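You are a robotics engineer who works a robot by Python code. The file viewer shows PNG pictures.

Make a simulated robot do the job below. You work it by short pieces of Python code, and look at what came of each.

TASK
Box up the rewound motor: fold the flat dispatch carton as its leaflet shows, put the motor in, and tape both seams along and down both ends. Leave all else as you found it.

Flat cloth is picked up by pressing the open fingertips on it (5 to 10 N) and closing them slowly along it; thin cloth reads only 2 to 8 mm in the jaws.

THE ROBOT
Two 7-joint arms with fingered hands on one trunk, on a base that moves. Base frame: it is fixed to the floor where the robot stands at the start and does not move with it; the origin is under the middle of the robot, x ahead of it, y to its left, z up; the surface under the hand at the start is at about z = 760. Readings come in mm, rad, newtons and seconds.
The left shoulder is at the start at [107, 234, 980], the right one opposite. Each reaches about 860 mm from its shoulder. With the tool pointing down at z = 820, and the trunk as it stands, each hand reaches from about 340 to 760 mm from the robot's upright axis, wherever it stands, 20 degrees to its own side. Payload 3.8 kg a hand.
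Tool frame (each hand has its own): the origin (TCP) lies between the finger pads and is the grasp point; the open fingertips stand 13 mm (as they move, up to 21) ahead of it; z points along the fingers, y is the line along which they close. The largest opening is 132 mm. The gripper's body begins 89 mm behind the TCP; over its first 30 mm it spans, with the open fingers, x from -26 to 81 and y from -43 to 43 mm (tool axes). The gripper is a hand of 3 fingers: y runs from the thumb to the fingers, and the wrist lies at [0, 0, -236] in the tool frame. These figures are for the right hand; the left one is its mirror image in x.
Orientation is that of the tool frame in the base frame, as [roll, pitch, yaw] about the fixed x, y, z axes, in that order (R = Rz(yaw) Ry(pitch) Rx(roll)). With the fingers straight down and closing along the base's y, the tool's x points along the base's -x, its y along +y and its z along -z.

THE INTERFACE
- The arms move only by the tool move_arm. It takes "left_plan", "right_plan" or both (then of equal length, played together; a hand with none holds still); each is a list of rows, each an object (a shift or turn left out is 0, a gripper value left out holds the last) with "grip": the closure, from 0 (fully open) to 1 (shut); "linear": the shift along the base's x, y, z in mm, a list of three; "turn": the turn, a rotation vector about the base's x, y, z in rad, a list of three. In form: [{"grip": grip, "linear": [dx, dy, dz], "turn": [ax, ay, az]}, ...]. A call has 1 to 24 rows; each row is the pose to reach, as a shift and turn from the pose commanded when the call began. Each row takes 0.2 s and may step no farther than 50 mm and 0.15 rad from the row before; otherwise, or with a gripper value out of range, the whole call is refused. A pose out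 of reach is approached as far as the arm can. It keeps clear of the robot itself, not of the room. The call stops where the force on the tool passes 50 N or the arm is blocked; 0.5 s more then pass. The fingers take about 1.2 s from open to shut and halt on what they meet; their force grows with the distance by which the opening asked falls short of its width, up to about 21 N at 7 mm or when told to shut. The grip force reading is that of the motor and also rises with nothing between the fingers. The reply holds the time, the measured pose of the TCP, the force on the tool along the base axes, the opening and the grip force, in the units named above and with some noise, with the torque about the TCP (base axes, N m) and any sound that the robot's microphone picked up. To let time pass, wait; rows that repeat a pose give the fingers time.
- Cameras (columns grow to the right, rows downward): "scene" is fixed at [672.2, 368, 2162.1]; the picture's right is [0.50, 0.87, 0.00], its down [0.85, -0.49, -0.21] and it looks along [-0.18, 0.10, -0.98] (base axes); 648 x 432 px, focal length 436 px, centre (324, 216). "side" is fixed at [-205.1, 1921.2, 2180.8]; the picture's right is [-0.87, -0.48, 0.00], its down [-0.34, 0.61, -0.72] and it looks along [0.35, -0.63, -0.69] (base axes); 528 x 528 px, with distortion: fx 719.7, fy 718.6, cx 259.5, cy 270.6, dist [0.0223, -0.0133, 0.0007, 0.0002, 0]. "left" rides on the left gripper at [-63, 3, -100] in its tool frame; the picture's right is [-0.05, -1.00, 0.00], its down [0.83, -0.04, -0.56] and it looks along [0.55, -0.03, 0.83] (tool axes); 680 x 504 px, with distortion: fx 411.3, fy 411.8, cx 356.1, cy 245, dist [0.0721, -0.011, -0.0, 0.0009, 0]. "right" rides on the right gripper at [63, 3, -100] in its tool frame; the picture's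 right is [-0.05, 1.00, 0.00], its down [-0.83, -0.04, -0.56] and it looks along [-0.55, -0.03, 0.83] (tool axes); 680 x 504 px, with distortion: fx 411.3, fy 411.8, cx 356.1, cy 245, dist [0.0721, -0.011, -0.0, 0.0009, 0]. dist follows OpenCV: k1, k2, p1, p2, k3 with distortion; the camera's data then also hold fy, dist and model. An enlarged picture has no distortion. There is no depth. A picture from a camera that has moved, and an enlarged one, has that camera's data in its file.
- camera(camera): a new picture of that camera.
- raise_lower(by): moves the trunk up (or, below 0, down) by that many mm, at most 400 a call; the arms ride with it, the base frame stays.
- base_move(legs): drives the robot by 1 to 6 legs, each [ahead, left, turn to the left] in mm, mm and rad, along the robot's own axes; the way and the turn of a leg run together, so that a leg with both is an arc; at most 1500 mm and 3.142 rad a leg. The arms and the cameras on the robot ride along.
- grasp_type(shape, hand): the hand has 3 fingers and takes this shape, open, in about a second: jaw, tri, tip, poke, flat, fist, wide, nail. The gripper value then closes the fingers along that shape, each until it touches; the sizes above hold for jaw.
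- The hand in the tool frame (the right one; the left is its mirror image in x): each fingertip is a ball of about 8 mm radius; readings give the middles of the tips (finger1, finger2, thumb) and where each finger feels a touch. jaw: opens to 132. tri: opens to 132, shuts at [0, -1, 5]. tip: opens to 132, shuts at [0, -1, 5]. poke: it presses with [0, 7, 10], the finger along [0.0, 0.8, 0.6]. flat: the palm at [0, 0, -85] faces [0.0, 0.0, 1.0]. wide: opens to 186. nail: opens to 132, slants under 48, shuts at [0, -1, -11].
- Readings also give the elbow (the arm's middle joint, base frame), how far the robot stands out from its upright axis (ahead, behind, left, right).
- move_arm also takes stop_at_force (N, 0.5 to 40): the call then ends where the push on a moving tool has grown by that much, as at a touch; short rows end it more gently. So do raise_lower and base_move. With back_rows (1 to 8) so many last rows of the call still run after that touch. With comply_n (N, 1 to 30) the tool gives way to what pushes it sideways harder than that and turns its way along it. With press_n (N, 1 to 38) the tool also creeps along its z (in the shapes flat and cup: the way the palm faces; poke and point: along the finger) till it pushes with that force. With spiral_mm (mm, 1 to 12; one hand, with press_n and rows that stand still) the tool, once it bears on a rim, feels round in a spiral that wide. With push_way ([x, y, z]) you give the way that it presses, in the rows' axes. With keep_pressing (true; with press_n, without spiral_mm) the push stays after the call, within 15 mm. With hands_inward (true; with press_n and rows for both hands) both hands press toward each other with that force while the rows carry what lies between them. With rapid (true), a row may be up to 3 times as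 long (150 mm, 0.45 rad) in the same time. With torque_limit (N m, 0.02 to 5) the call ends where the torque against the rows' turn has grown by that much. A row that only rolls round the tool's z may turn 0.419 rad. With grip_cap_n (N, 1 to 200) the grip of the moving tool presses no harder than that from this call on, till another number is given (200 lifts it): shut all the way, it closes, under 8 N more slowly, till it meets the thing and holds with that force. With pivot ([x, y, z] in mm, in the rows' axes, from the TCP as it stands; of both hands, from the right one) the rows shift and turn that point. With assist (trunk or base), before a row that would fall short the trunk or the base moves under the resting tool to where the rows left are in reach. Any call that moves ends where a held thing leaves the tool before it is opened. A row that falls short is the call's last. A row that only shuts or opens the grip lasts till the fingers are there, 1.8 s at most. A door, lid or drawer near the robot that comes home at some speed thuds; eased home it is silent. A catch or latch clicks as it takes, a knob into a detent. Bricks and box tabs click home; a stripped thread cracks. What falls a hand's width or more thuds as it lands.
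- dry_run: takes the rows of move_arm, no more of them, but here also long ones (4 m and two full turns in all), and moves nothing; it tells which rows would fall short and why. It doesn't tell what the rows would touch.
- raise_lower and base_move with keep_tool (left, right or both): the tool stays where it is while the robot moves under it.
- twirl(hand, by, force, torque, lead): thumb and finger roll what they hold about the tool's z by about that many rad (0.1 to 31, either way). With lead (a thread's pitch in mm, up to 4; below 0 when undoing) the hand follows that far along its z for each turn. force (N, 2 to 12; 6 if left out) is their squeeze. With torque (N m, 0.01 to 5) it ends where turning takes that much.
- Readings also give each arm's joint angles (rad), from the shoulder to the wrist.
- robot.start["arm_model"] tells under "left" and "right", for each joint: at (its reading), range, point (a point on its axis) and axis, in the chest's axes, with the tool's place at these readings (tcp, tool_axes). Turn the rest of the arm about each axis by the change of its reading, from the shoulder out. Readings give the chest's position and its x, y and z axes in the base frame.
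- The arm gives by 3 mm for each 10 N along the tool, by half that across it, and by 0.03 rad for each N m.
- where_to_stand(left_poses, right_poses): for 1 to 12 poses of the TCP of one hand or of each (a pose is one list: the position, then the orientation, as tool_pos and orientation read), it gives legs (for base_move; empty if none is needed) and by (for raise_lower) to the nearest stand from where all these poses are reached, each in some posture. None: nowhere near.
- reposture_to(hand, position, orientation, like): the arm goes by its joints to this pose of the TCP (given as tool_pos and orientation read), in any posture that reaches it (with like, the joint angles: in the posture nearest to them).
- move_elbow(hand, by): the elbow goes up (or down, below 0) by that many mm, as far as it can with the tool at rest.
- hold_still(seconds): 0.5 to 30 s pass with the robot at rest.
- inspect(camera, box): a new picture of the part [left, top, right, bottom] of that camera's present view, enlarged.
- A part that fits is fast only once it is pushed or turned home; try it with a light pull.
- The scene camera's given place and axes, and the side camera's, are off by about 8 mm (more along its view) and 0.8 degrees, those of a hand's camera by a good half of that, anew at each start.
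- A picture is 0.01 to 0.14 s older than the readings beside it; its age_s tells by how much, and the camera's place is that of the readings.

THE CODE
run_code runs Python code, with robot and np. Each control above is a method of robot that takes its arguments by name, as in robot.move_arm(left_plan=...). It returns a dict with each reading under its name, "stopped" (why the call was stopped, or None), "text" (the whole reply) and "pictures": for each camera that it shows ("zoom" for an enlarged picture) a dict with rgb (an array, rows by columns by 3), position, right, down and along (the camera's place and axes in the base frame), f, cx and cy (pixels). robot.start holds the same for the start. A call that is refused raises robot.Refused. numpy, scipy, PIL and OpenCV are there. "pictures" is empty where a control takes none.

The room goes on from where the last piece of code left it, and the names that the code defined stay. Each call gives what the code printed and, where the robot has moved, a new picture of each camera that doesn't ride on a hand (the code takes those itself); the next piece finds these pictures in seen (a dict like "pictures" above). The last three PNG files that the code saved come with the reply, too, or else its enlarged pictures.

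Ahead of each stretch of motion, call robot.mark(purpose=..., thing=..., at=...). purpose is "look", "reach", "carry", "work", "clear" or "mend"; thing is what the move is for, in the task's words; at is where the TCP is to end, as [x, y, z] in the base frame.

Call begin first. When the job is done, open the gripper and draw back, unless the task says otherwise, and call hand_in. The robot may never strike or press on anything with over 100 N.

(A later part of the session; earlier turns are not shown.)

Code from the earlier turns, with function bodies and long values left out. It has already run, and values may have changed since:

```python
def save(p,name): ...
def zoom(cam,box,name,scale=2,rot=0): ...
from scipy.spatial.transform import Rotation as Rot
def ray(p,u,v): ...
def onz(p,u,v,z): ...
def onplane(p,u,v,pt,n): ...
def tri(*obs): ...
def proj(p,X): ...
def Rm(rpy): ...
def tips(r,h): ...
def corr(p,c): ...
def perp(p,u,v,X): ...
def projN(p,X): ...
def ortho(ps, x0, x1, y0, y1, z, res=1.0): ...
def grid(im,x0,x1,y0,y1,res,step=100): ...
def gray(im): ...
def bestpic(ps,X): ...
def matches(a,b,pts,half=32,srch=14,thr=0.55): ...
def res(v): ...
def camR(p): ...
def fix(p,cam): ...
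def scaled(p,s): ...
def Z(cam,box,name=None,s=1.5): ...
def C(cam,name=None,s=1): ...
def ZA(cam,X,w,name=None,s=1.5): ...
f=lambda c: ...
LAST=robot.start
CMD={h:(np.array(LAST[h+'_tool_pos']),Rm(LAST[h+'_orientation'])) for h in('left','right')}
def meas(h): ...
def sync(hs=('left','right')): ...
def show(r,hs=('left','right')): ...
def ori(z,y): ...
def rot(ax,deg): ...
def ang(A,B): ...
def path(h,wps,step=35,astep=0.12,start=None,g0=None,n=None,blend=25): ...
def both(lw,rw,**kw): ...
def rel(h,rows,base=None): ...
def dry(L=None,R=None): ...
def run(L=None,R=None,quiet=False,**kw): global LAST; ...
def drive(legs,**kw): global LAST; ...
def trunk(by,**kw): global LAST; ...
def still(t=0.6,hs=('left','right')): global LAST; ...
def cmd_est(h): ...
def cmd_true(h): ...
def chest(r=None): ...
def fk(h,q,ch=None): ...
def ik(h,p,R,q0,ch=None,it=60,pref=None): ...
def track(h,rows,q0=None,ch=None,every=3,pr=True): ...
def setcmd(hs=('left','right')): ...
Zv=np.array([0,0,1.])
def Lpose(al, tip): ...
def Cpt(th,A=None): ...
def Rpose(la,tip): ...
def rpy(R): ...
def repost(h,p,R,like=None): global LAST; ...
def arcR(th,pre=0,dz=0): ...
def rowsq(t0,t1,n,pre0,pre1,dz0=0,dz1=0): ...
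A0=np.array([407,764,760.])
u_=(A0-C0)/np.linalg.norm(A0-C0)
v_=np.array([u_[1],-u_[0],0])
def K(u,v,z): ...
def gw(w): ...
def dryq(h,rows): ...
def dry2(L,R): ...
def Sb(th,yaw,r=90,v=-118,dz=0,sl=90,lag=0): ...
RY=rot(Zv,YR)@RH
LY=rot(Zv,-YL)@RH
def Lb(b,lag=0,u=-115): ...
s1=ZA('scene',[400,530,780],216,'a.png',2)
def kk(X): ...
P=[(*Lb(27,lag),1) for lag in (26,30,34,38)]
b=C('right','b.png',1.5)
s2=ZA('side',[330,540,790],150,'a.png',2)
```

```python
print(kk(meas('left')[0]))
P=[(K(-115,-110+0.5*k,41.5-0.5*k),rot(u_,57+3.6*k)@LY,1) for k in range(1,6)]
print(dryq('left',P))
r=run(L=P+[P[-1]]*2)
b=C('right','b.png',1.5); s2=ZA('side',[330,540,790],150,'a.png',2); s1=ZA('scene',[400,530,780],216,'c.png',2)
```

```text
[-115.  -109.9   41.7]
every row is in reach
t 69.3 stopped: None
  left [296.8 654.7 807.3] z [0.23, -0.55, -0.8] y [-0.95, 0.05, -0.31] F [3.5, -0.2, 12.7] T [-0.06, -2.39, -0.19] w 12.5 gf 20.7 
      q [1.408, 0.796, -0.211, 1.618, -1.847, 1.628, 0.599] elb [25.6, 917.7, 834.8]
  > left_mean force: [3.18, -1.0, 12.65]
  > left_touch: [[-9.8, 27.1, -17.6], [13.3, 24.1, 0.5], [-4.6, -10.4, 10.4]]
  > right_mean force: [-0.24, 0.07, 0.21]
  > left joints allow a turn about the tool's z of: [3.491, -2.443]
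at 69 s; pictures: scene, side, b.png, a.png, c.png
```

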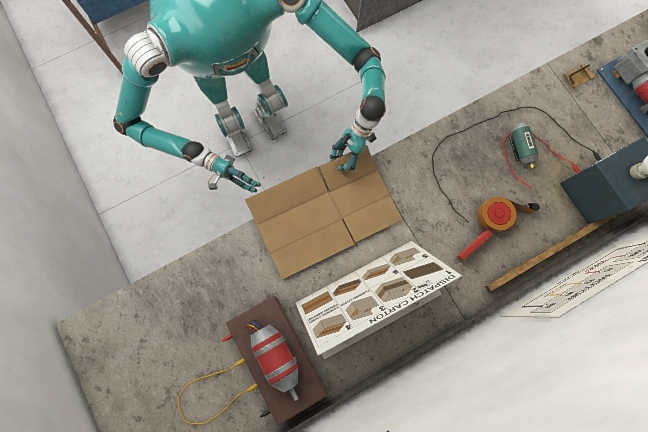

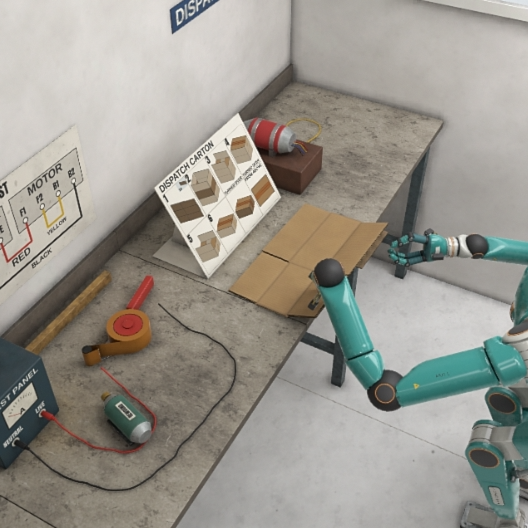

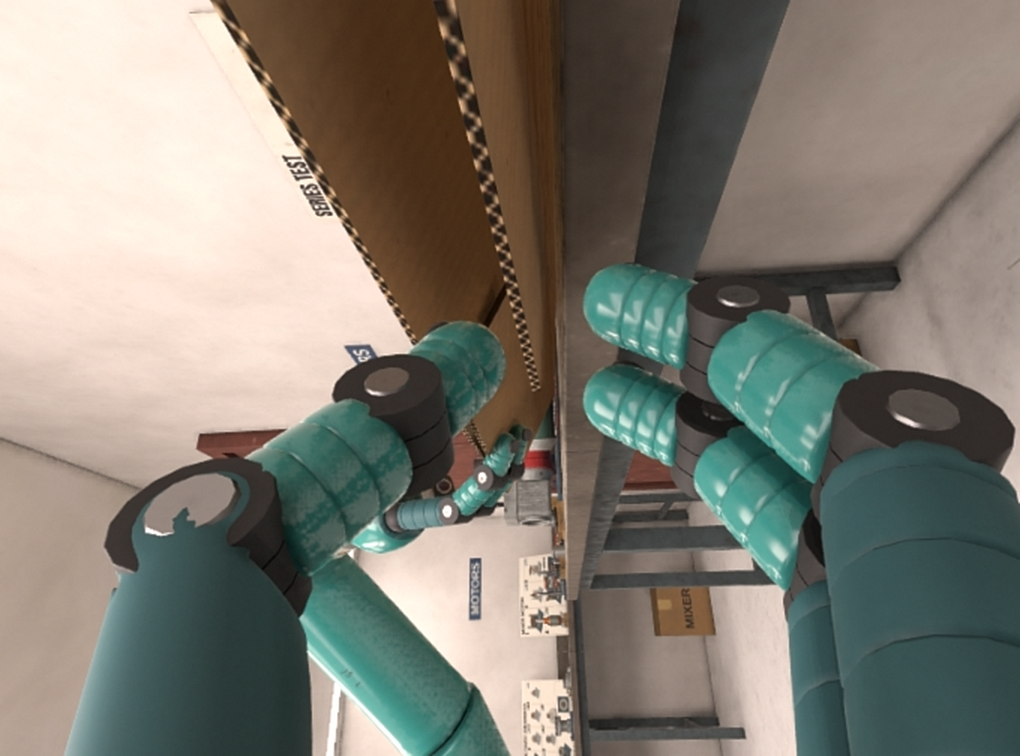

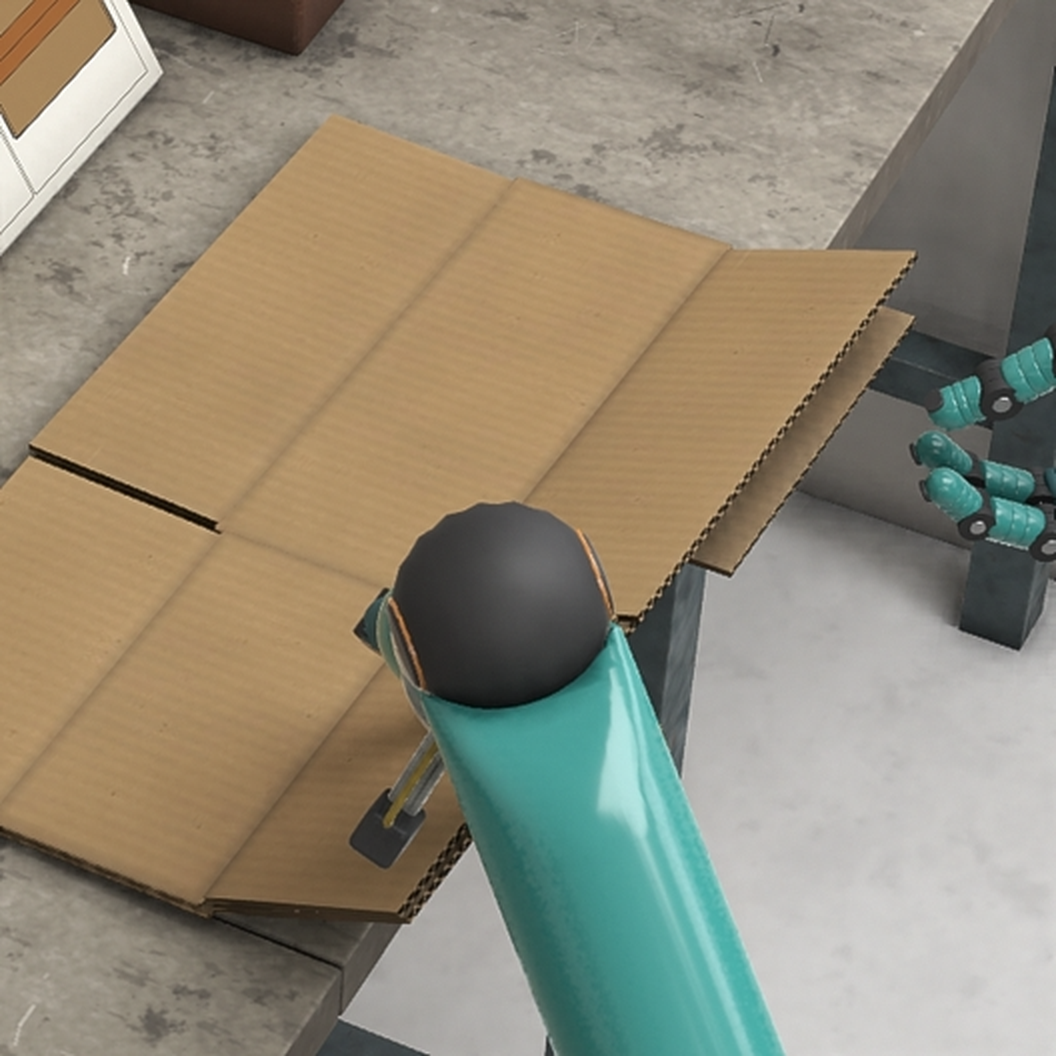

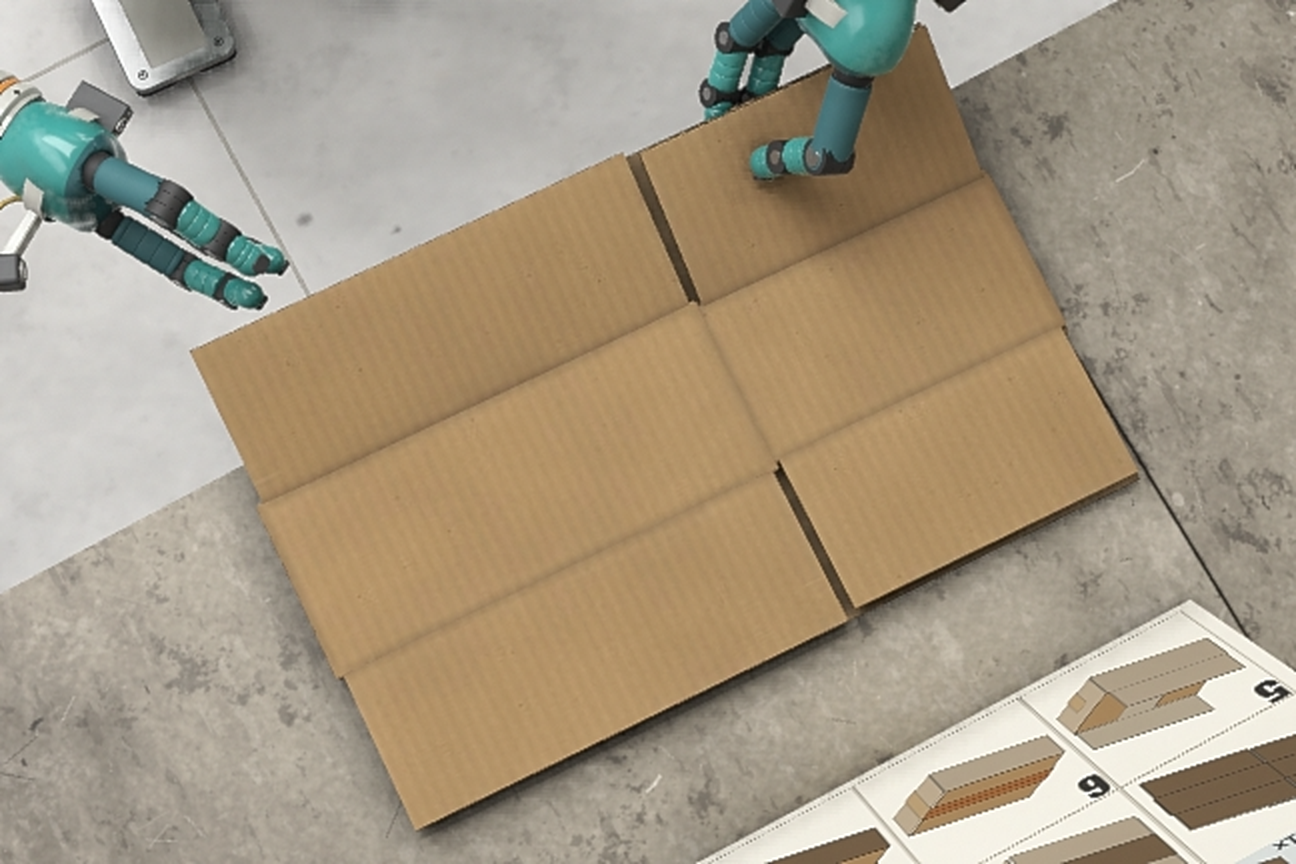

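```python
for n,o in dict(LtopNear=((s1,623,154),(s2,638,616)),nearR=((s1,190,351),(s2,916,251)),Cnear=((s1,259,504),(s2,730,246)),Anear=((s1,986,175),(s2,207,903)),StopNearL=((s1,920,27),(s2,402,912)),Cfar=((s1,339,677),(s2,514,178))).items():
    X,e=tri(*o); print(n,kk(X),e)
print('Sbot corner',[ (kk(X),e) for X,e in [tri((s2,734,571),(b,531,391))]])
for uv in [(435,0),(455,0),(510,300),(520,300)]: print(uv,kk(onplane(b,*uv,K(0,-139,0),v_)))
print(kk(onplane(s2,915,317,K(-438,0,0),u_)))
print([kk(t) for t in tips(LAST,'right')],LAST['right_gripper_width'])
```

```text
LtopNear [-183.7 -132.4   54.7] [0.3, 0.3]
nearR [-437.6 -131.9   55.8] [0.1, 0.1]
Cnear [-439.6  -49.1   20.4] [0.4, 0.4]
Anear [ -0.9 -47.8  12.2] [1.0, 1.0]
StopNearL [  -4.4 -128.8   50.9] [0.2, 0.2]
Cfar [-439.4   53.9   13.7] [1.0, 1.0]
Sbot corner [(array([-261.3, -138.7,   19.2]), [0.5, 0.5])]
(435, 0) [-435.6 -139.    23.7]
(455, 0) [-435.4 -139.    20.8]
(510, 300) [-343. -139.   21.]
(520, 300) [-342.7 -139.    18.1]
[-438.  -135.6   20.9]
[array([-398.1, -165.2,   -7.8]), array([-377.9, -178.4,   -7.4]), array([-388.4, -172.4,   23.7])] 14.8
at 69 s; pictures: none, as the robot has not moved
```

```python
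robot.mark(purpose='reach',thing='short bottom flap of the carton',at=[269,436,776])
pg=K(-335,-119,15.5)
r=run(R=path('right',[(pg-RY[:,2]*42,RY),(pg,RY)],step=14),stop_at_force=8,quiet=True)
r=run(R=[(pg,RY,1.0)])
b=C('right','b.png',1.5)
```

```text
t 74.1 stopped: None
  right [267.5 438.1 773.7] z [0.85, 0.53, -0.0] y [-0.0, 0.0, -1.0] F [1.0, 1.3, 0.0] T [0.0, 0.0, -0.01] w 0.4 gf 21.2 
      q [0.644, 0.372, -0.117, 2.084, -2.587, 0.489, -0.166] elb [-181.6, 198.3, 660.7]
  > left_mean force: [4.92, -0.79, 12.03]
  > left_touch: [[-10.5, 26.0, -17.7], [13.2, 23.6, -0.1], [-5.1, -10.2, 10.3]]
  > right_mean force: [-0.08, 0.09, -0.27]
  > right_touch: [[12.5, 2.4, 5.1], [-11.3, 1.7, 5.0], [-0.2, -2.1, 2.9]]
  > right joints allow a turn about the tool's z of: [2.094, -3.142]
at 74 s; pictures: scene, side, b.png
```

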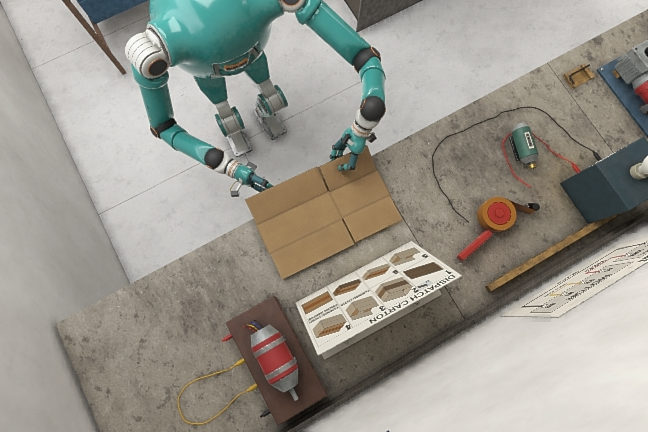

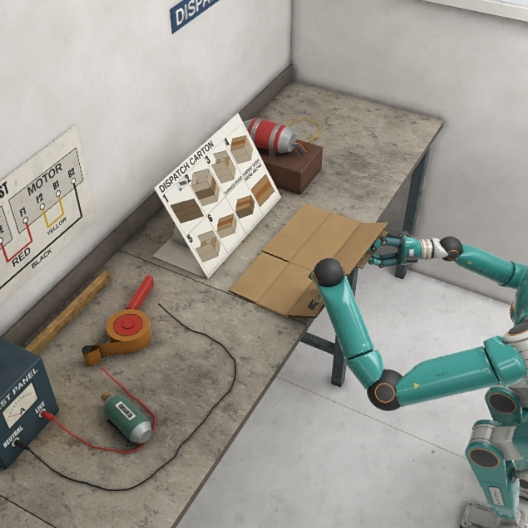

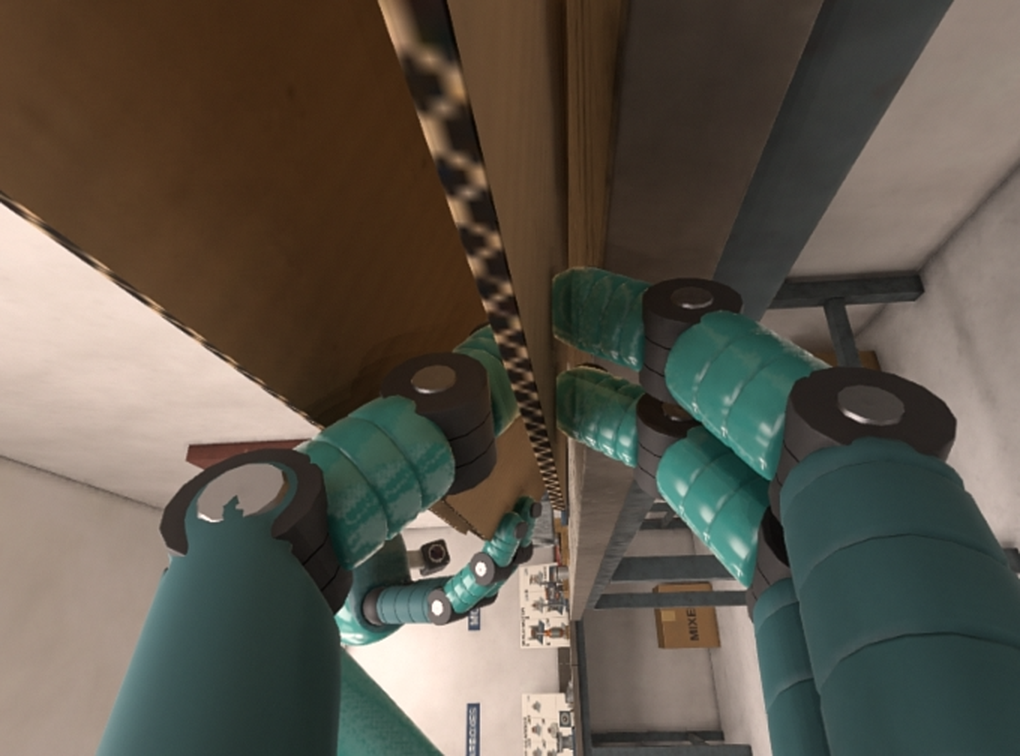

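```python
robot.mark(purpose='clear',thing='near flaps of the carton',at=[205,720,790])
L15=rot(u_,12)@LY
P=path('left',[(K(-115,-111,37),rot(u_,52)@LY,1),(K(-115,-115,25),rot(u_,28)@LY,1),(K(-115,-117,17),L15,1)],astep=0.13)
P+=[(K(-115,-117,17),L15,gw(36))]
P+=path('left',[(K(-115,-117,17)-L15[:,2]*95,L15,gw(60))],start=(K(-115,-117,17),L15),g0=gw(36),step=25)
r=run(L=P); show(r,['right'])
b=C('right','b.png',1.5); s2=ZA('side',[330,540,790],150,'a.png',2); c=C('left','c.png',1.5)
```

```text
t 78.2 stopped: None
  left [208.6 711.4 790.4] z [0.79, -0.58, -0.2] y [-0.23, 0.01, -0.97] F [-0.1, -0.6, 0.2] T [0.01, 0.0, 0.01] w 59.4 gf 0.2 
      q [0.464, 0.826, 0.052, 2.314, -2.295, 0.613, 0.148] elb [-219.2, 997.1, 738.7]
  > right_touch: [[10.6, 2.0, 4.5], [-11.4, 3.0, 5.3], [0.1, -1.0, 1.8]]
  > left joints allow a turn about the tool's z of: [3.84, -3.84]
t 78.2 stopped: None
  right [267.  437.3 773.3] z [0.85, 0.52, 0.0] y [0.0, 0.0, -1.0] F [-0.5, -0.2, -0.6] T [0.0, -0.09, -0.03] w 0.4 gf 20.3 
      q [0.642, 0.374, -0.117, 2.084, -2.585, 0.483, -0.168] elb [-185.5, 199.1, 660.1]
  > right_touch: [[10.6, 2.0, 4.5], [-11.4, 3.0, 5.3], [0.1, -1.0, 1.8]]
  > left joints allow a turn about the tool's z of: [3.84, -3.84]
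at 78 s; pictures: scene, side, b.png, a.png, c.png
```

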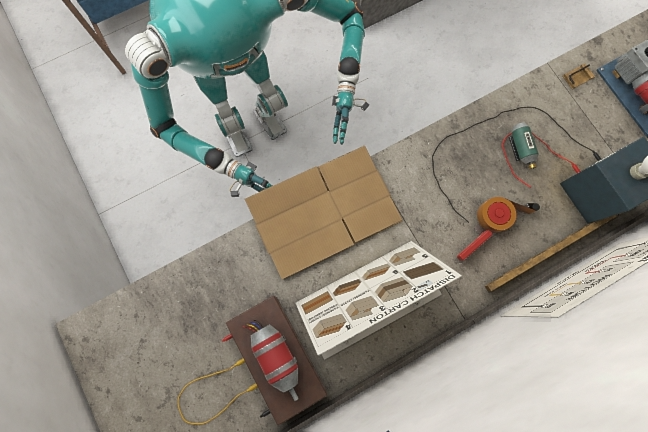

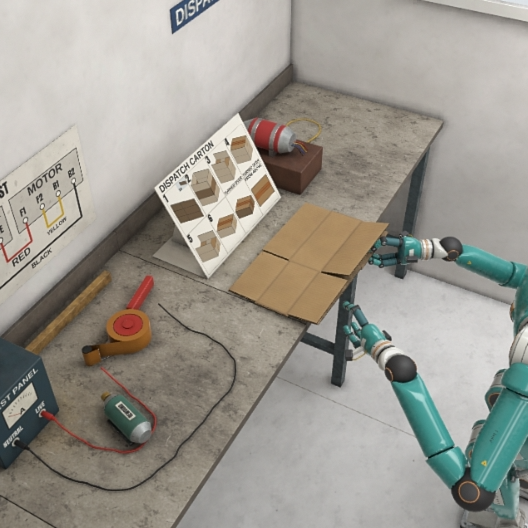

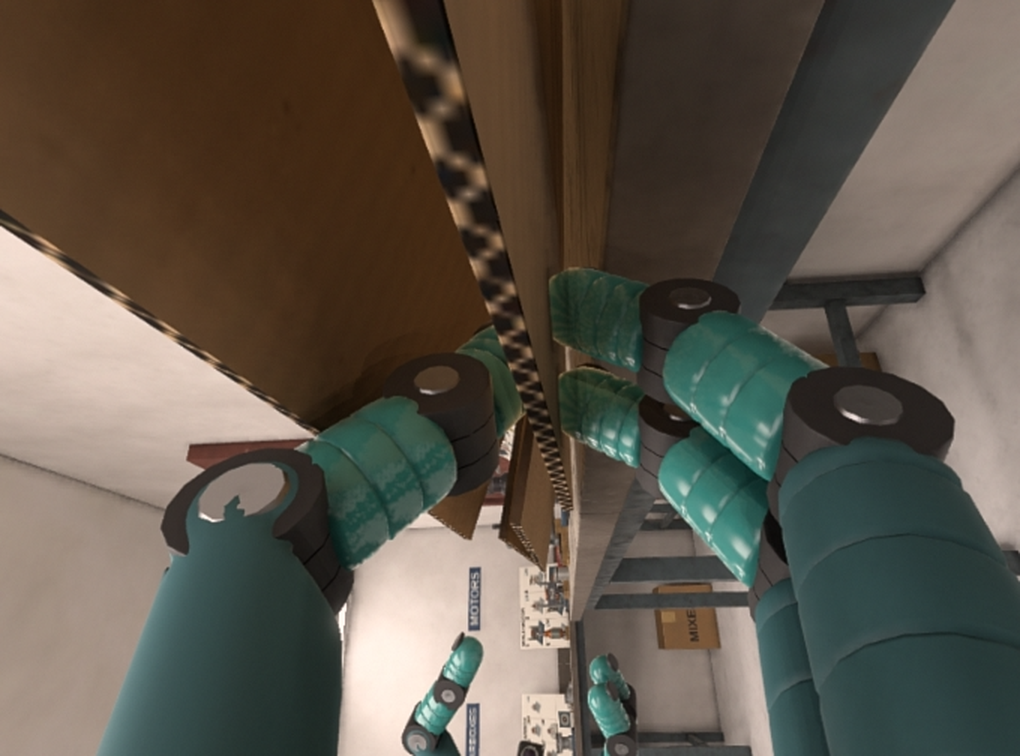

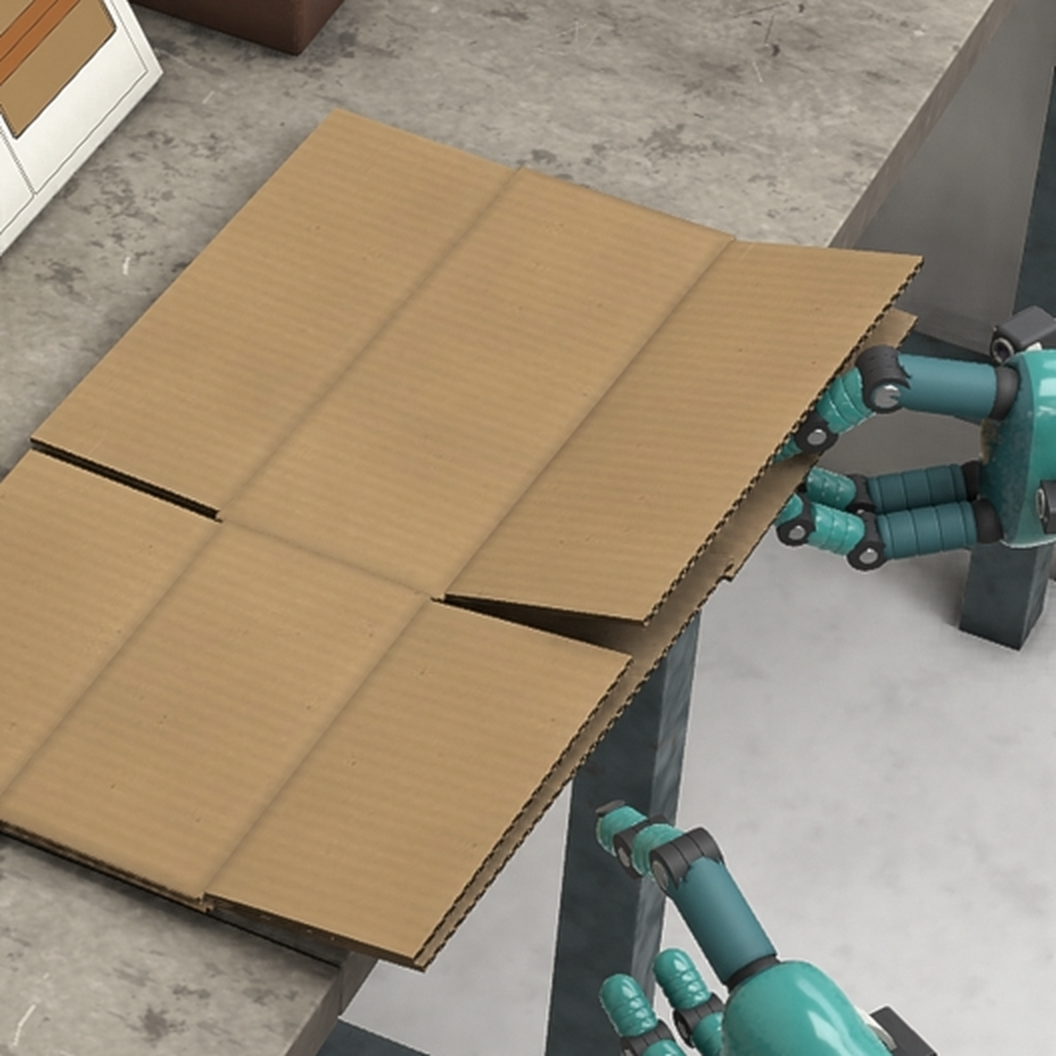

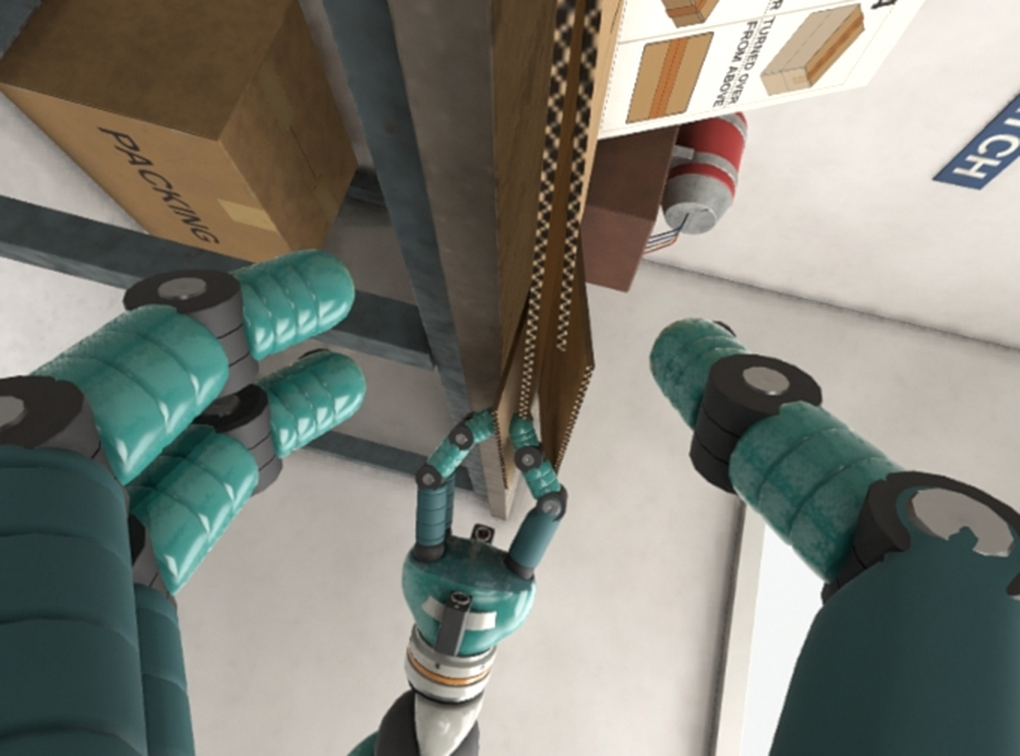

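```python
def Sb(th,lag,r=75,v=-119,dz=0,sl=90):
    R=rot(v_,-th); return K(-260-sl*min(1,max(0,th-15)/95),v,3)+R@(-u_*r-Zv*1.5)+Zv*dz, rot(v_,-lag)@R@RY
full=[(*Sb(t,l,dz=d),1) for t,l,d in [(6,6,4),(12,22,3),(20,34,2),(30,38,2),(40,38,2),(50,38,2),(60,38,2),(70,38,2),(80,38,2),(90,38,2),(100,38,2),(110,38,2),(120,38,2)]]
print(dryq('right',full))
robot.mark(purpose='work',thing='open the flat carton into a sleeve',at=[265,440,838])
P=path('right',full[:5],astep=0.11)
r=run(R=P+[P[-1]]*2)
s2=ZA('side',[330,540,820],170,'a.png',2); c=C('left','c.png',1.5)
```

```text
right hand would fall short: row 3, 4 (row 3: joint 5 at its end (1 is at the shoulder); short by 7.0 mm and 0.244 rad; another posture of the arm reaches the last pose; with assist the robot looks for a place from which the rows are in reach)
t 80.4 stopped: None
  right [268.2 436.3 781.8] z [0.84, 0.39, -0.37] y [-0.04, -0.64, -0.77] F [0.9, 0.1, -0.3] T [0.26, 0.04, -0.11] w 0.1 gf 21.6 
      q [0.866, 0.475, -0.195, 2.234, -2.866, 1.159, -0.311] elb [-110.5, 186.2, 689.0]
  > right_touch: [[13.3, 7.0, 5.1], [-11.0, -0.5, 2.7], [-2.5, -1.4, 5.1]]
  > right hand out of reach, approached as far as the arm can: row 8 (row 8: joint 5 at its end (1 is at the shoulder); short by 4.0 mm and 0.14 rad)
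  > right joints allow a turn about the tool's z of: [3.665, -2.793]
at 80 s; pictures: scene, side, a.png, c.png
```

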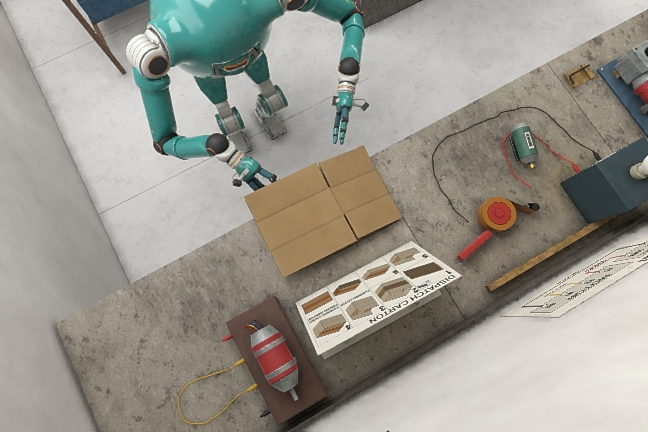

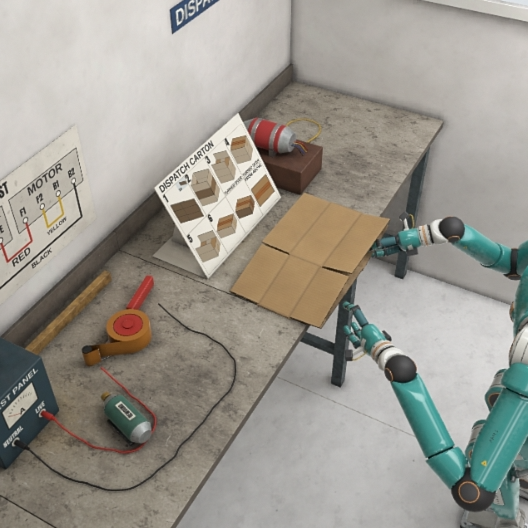

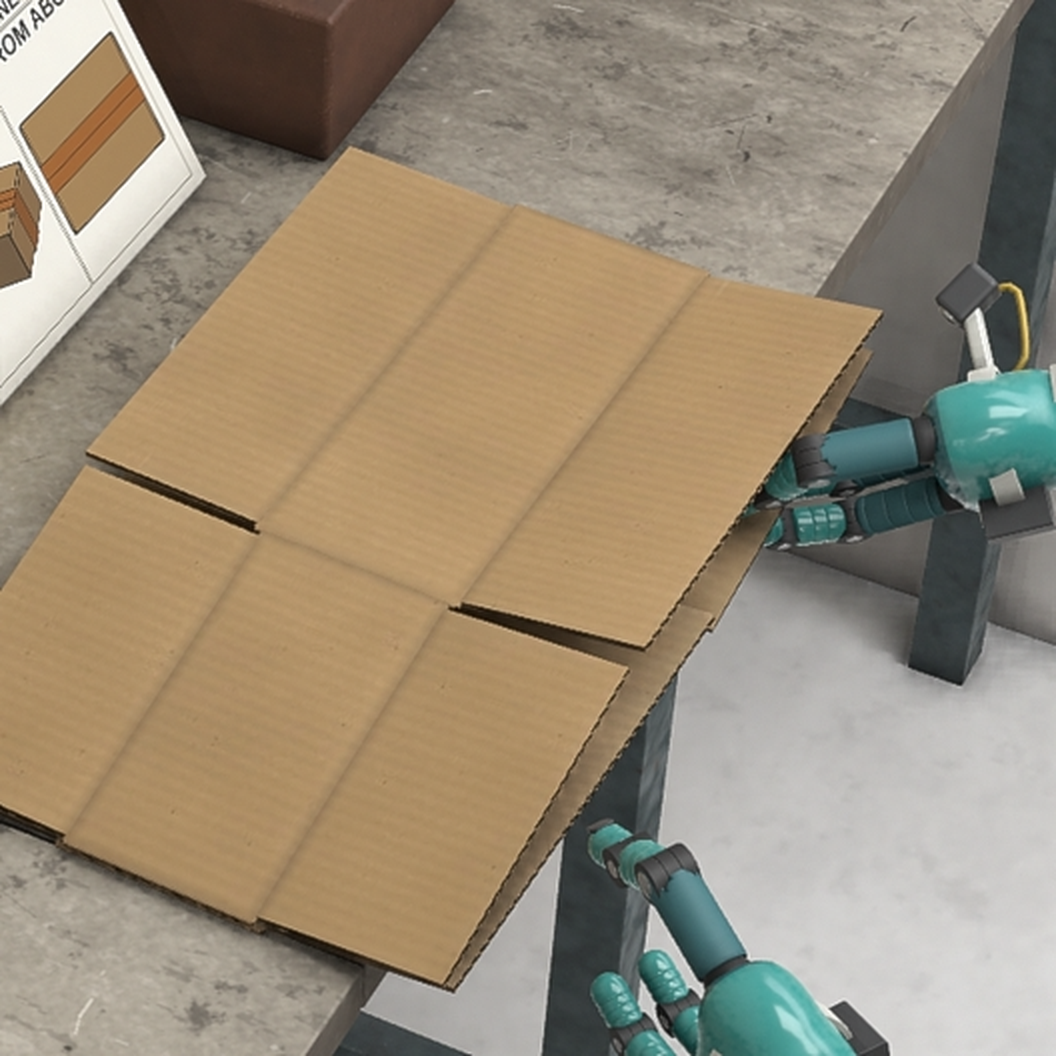

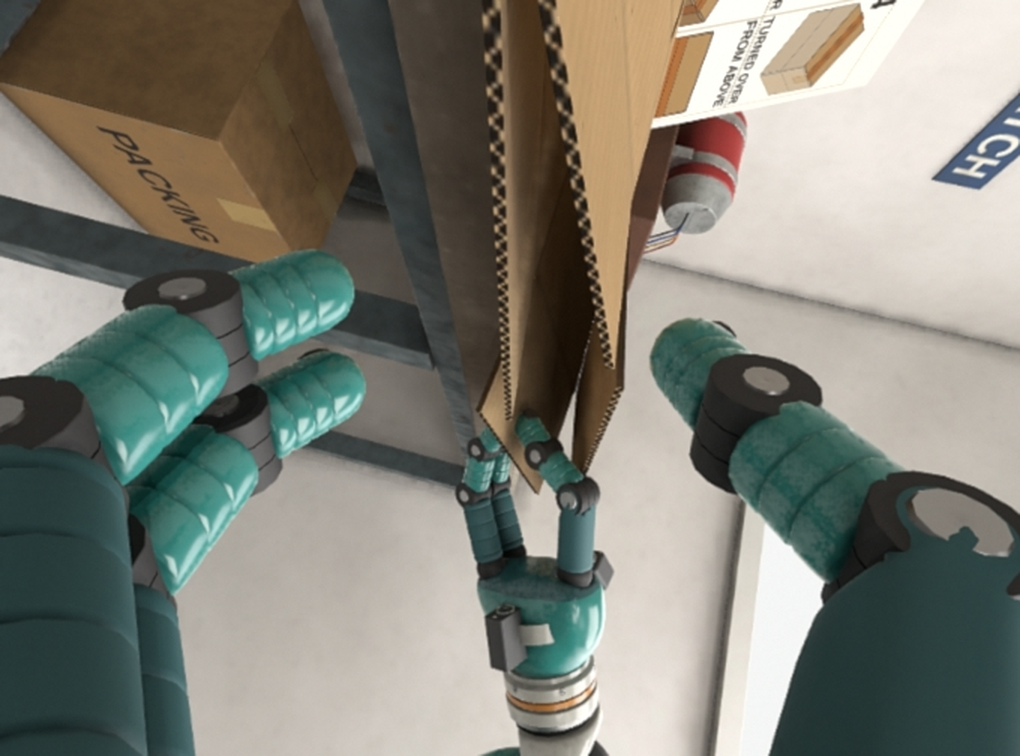

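```python
def swivel(h,p,R,q0,sgn,n=14,ds=0.15,ch=None):
    q=np.array(q0,float); out=[]
    for k in range(n):
        for it in range(8):
            P,Rr,pts,axs=fk(h,q,ch); e=np.r_[(p-P)/300,Rot.from_matrix(R@Rr.T).as_rotvec()]
            J=np.vstack([np.cross(axs,P-pts).T/300,axs.T]); q=q+np.linalg.lstsq(J,e,rcond=None)[0]*min(1,.4/max(1e-9,np.abs(e).max()))
        nv=np.linalg.svd(J)[2][-1]
        if k==0: nv*=sgn*np.sign((np.cross(axs[:3],pts[3]-pts[:3]).T@nv[:3])[2])
        else: nv*=np.sign(nv@prev)
        prev=nv; out.append((q.copy(),pts[3].copy())); q=q+nv*ds
    return out
q=np.array(LAST['right_joint angles'])
for t,l in [(12,28),(20,34),(40,38),(70,38)]:
    p,R=Sb(t,l); print('theta',t)
    for qq,el in swivel('right',p,R,q,1,n=16,ds=.2)[::3]: print('  ',np.round(qq,2).tolist(),el.round())
```

```text
theta 12
   [0.86, 0.47, -0.2, 2.23, -2.87, 1.15, -0.31] [-111.  188.  686.]
   [0.97, 0.8, -0.44, 2.23, -2.91, 1.05, 0.09] [-76. 110. 750.]
   [1.17, 1.06, -0.75, 2.24, -2.98, 0.99, 0.48] [-42.  70. 828.]
   [1.45, 1.22, -1.11, 2.26, -3.08, 0.96, 0.8] [-14.  60. 900.]
   [1.78, 1.27, -1.51, 2.26, -3.17, 0.95, 1.09] [  8.  69. 962.]
   [2.11, 1.24, -1.92, 2.26, -3.26, 0.97, 1.36] [  27.   93. 1020.]
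theta 20
   [0.99, 0.53, -0.28, 2.25, -2.93, 1.38, -0.37] [-72. 185. 708.]
   [1.13, 0.85, -0.55, 2.25, -2.87, 1.29, 0.01] [-36. 113. 782.]
   [1.38, 1.09, -0.88, 2.27, -2.86, 1.2, 0.35] [ -7.  80. 867.]
   [1.69, 1.21, -1.28, 2.28, -2.89, 1.13, 0.64] [ 13.  77. 942.]
   [2.03, 1.23, -1.69, 2.28, -2.94, 1.07, 0.9] [  28.   93. 1008.]
   [2.36, 1.16, -2.09, 2.27, -3.01, 1.03, 1.18] [  39.  125. 1070.]
theta 40
   [1.23, 0.59, -0.45, 2.23, -2.99, 1.74, -0.51] [ -7. 191. 758.]
   [1.42, 0.87, -0.74, 2.24, -2.8, 1.65, -0.16] [ 23. 137. 838.]
   [1.7, 1.06, -1.09, 2.25, -2.68, 1.53, 0.14] [ 40. 115. 925.]
   [2.04, 1.13, -1.49, 2.25, -2.62, 1.4, 0.38] [  48.  121. 1004.]
   [2.38, 1.1, -1.9, 2.25, -2.59, 1.26, 0.62] [  49.  146. 1078.]
   [2.68, 0.96, -2.27, 2.24, -2.6, 1.1, 0.9] [  41.  196. 1147.]
theta 70
   [1.51, 0.59, -0.73, 2.1, -3.06, 2.06, -0.73] [ 50. 224. 819.]
   [1.73, 0.78, -1.01, 2.11, -2.78, 1.99, -0.39] [ 73. 193. 897.]
   [2.02, 0.89, -1.34, 2.12, -2.55, 1.85, -0.11] [ 82. 187. 981.]
   [2.33, 0.9, -1.71, 2.12, -2.38, 1.67, 0.13] [  78.  204. 1064.]
   [2.64, 0.8, -2.08, 2.12, -2.25, 1.43, 0.34] [  59.  247. 1142.]
   [2.91, 0.6, -2.4, 2.1, -2.15, 1.14, 0.56] [  23.  317. 1203.]
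at 80 s; pictures: none, as the robot has not moved
```

```python
def Sb(th,lag,sl=0,r=75,v=-119,dz=2,dv=0):
    R=rot(v_,-th); return K(-260-sl,v+dv,3)+R@(-u_*r-Zv*1.5)+Zv*dz, rot(v_,-lag)@R@RY
print(CMD['right'][0],Sb(12,28)[0])
for name,W in dict(a=[(16,28,35,0),(25,30,70,0),(40,32,90,0),(60,32,95,0),(80,32,100,0),(95,32,100,0),(110,32,100,0)],
                   b=[(14,28,40,10),(22,30,80,15),(40,32,100,15),(60,32,100,15),(80,32,100,15),(95,32,100,15),(110,32,100,15)]).items():
    P=path('right',[(*Sb(t,l,s,dv=d),1) for t,l,s,d in W],astep=0.11,step=25)
    print(name,len(P),dryq('right',P[:24]))
```

```text
[268.2 436.3 781.8] [269.2 437.6 779.1]
a 17 every row is in reach
b 18 every row is in reach
at 80 s; pictures: scene, side
```

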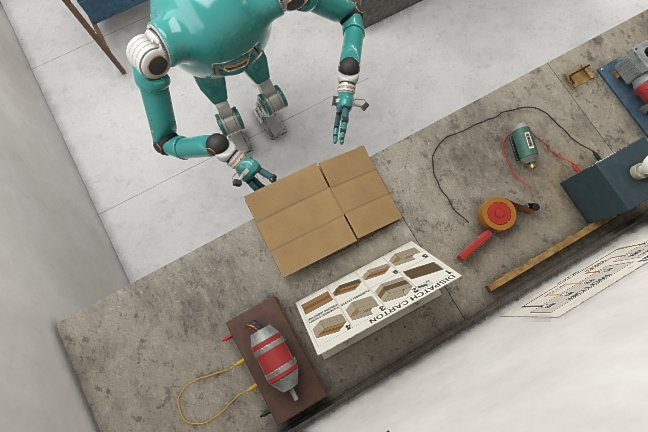

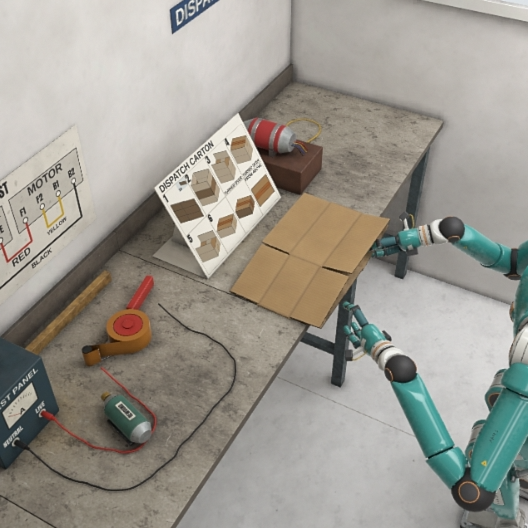

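```python
P=path('right',[(*Sb(t,l,s),1) for t,l,s in [(16,28,35),(25,30,70),(40,32,90),(60,32,95)]],astep=0.10,step=22)
r=run(R=P+[P[-1]]*2)
s2=ZA('side',[360,470,850],190,'a.png',2); c=C('left','c.png',1.5); s1=ZA('scene',[400,490,830],216,'b.png',2)
```

```text
t 82.9 stopped: None
  right [267.5 379.3 828.6] z [0.81, -0.07, -0.58] y [-0.06, -1.0, 0.03] F [0.7, -0.9, -0.1] T [0.34, 0.05, -0.07] w 0.0 gf 21.0 
      q [1.405, 0.888, -0.623, 2.262, -2.782, 1.815, -0.438] elb [18.8, 130.8, 839.6]
  > left_mean force: [-0.05, 0.15, 0.05]
  > right_mean force: [-0.22, 0.82, 0.06]
  > right_touch: [[13.3, 8.8, 4.9], [-10.0, 1.2, 2.1], [-1.1, -2.3, 5.4]]
  > right joints allow a turn about the tool's z of: [3.491, -3.84]
at 83 s; pictures: scene, side, a.png, c.png, b.png
```

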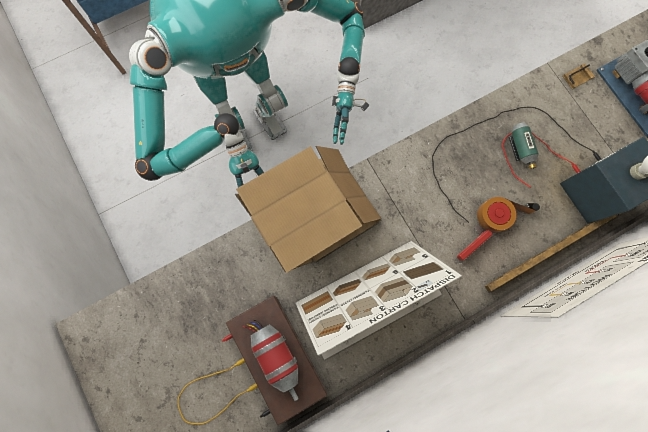

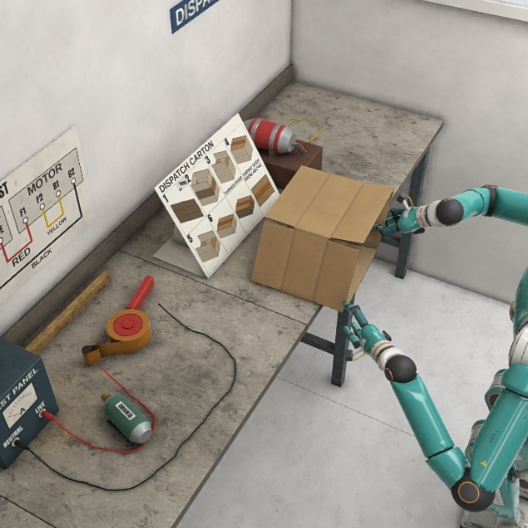

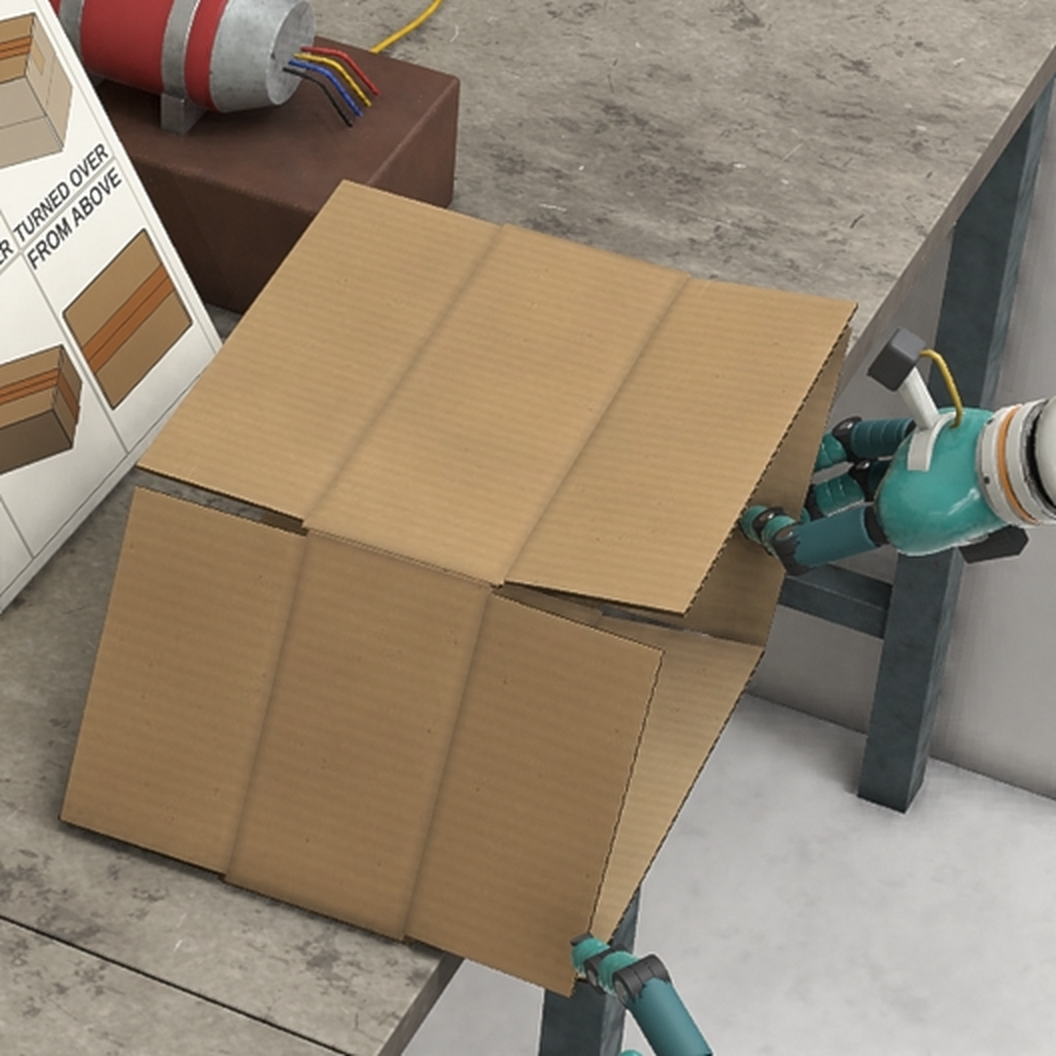

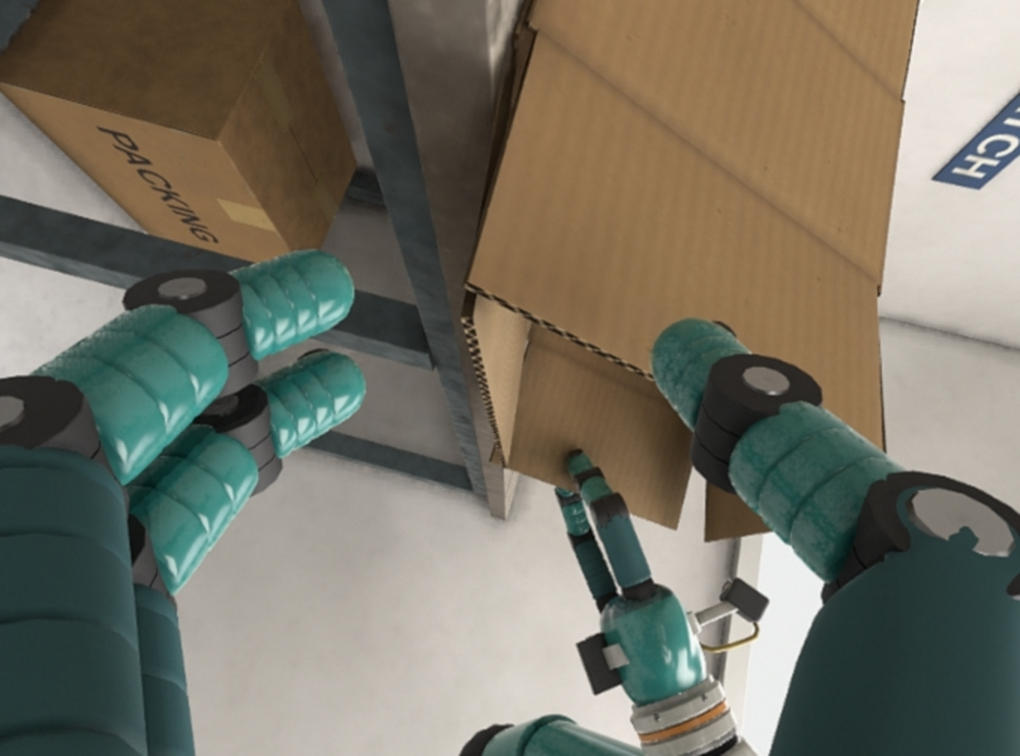

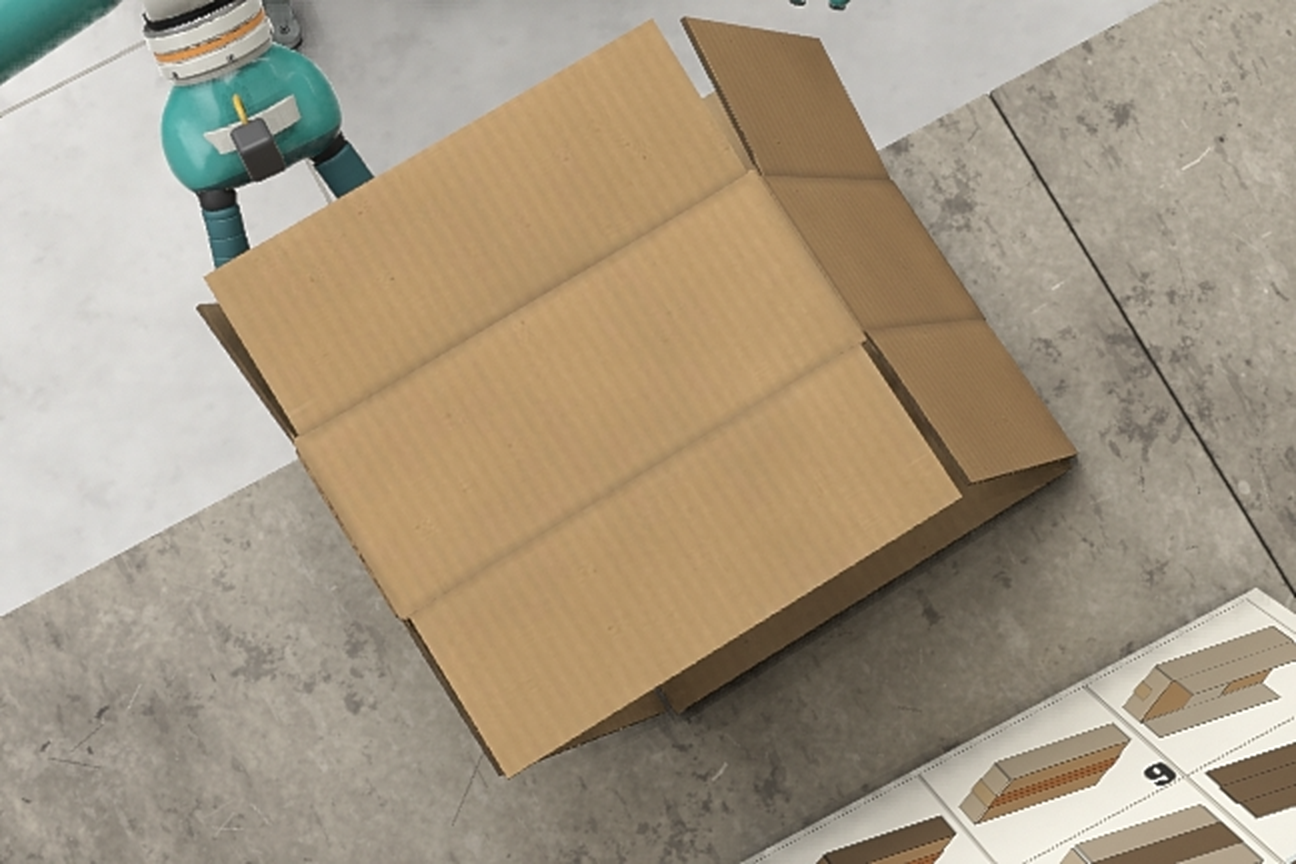

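```python
Dn=tri((s1,755,172),(s2,501,585)); Df=tri((s1,865,338),(s2,304,527)); An=tri((s1,894,182),(s2,406,940)); Af=tri((s1,987,320),(s2,226,879))
print(Dn,Df,An,Af); d=(Dn[0]+Df[0]-An[0]-Af[0])/2; print('theta',np.degrees(np.arctan2(d[2],np.hypot(d[0],d[1]))),np.linalg.norm(d))
P=path('right',[(*Sb(t,l,s),1) for t,l,s in [(80,32,100),(95,31,100),(113,30,100)]],astep=0.11,step=22)
print(dryq('right',P))
```

```text
(array([325.8, 591.3, 922.1]), [0.8, 0.8]) (array([426.6, 597.3, 921.7]), [0.0, 0.0]) (array([323.8, 684.6, 764.9]), [1.7, 1.7]) (array([418.9, 690. , 765.9]), [0.7, 0.7])
theta 59.25980683717356 182.08922380769158
every row is in reach
at 83 s; pictures: scene, side
```

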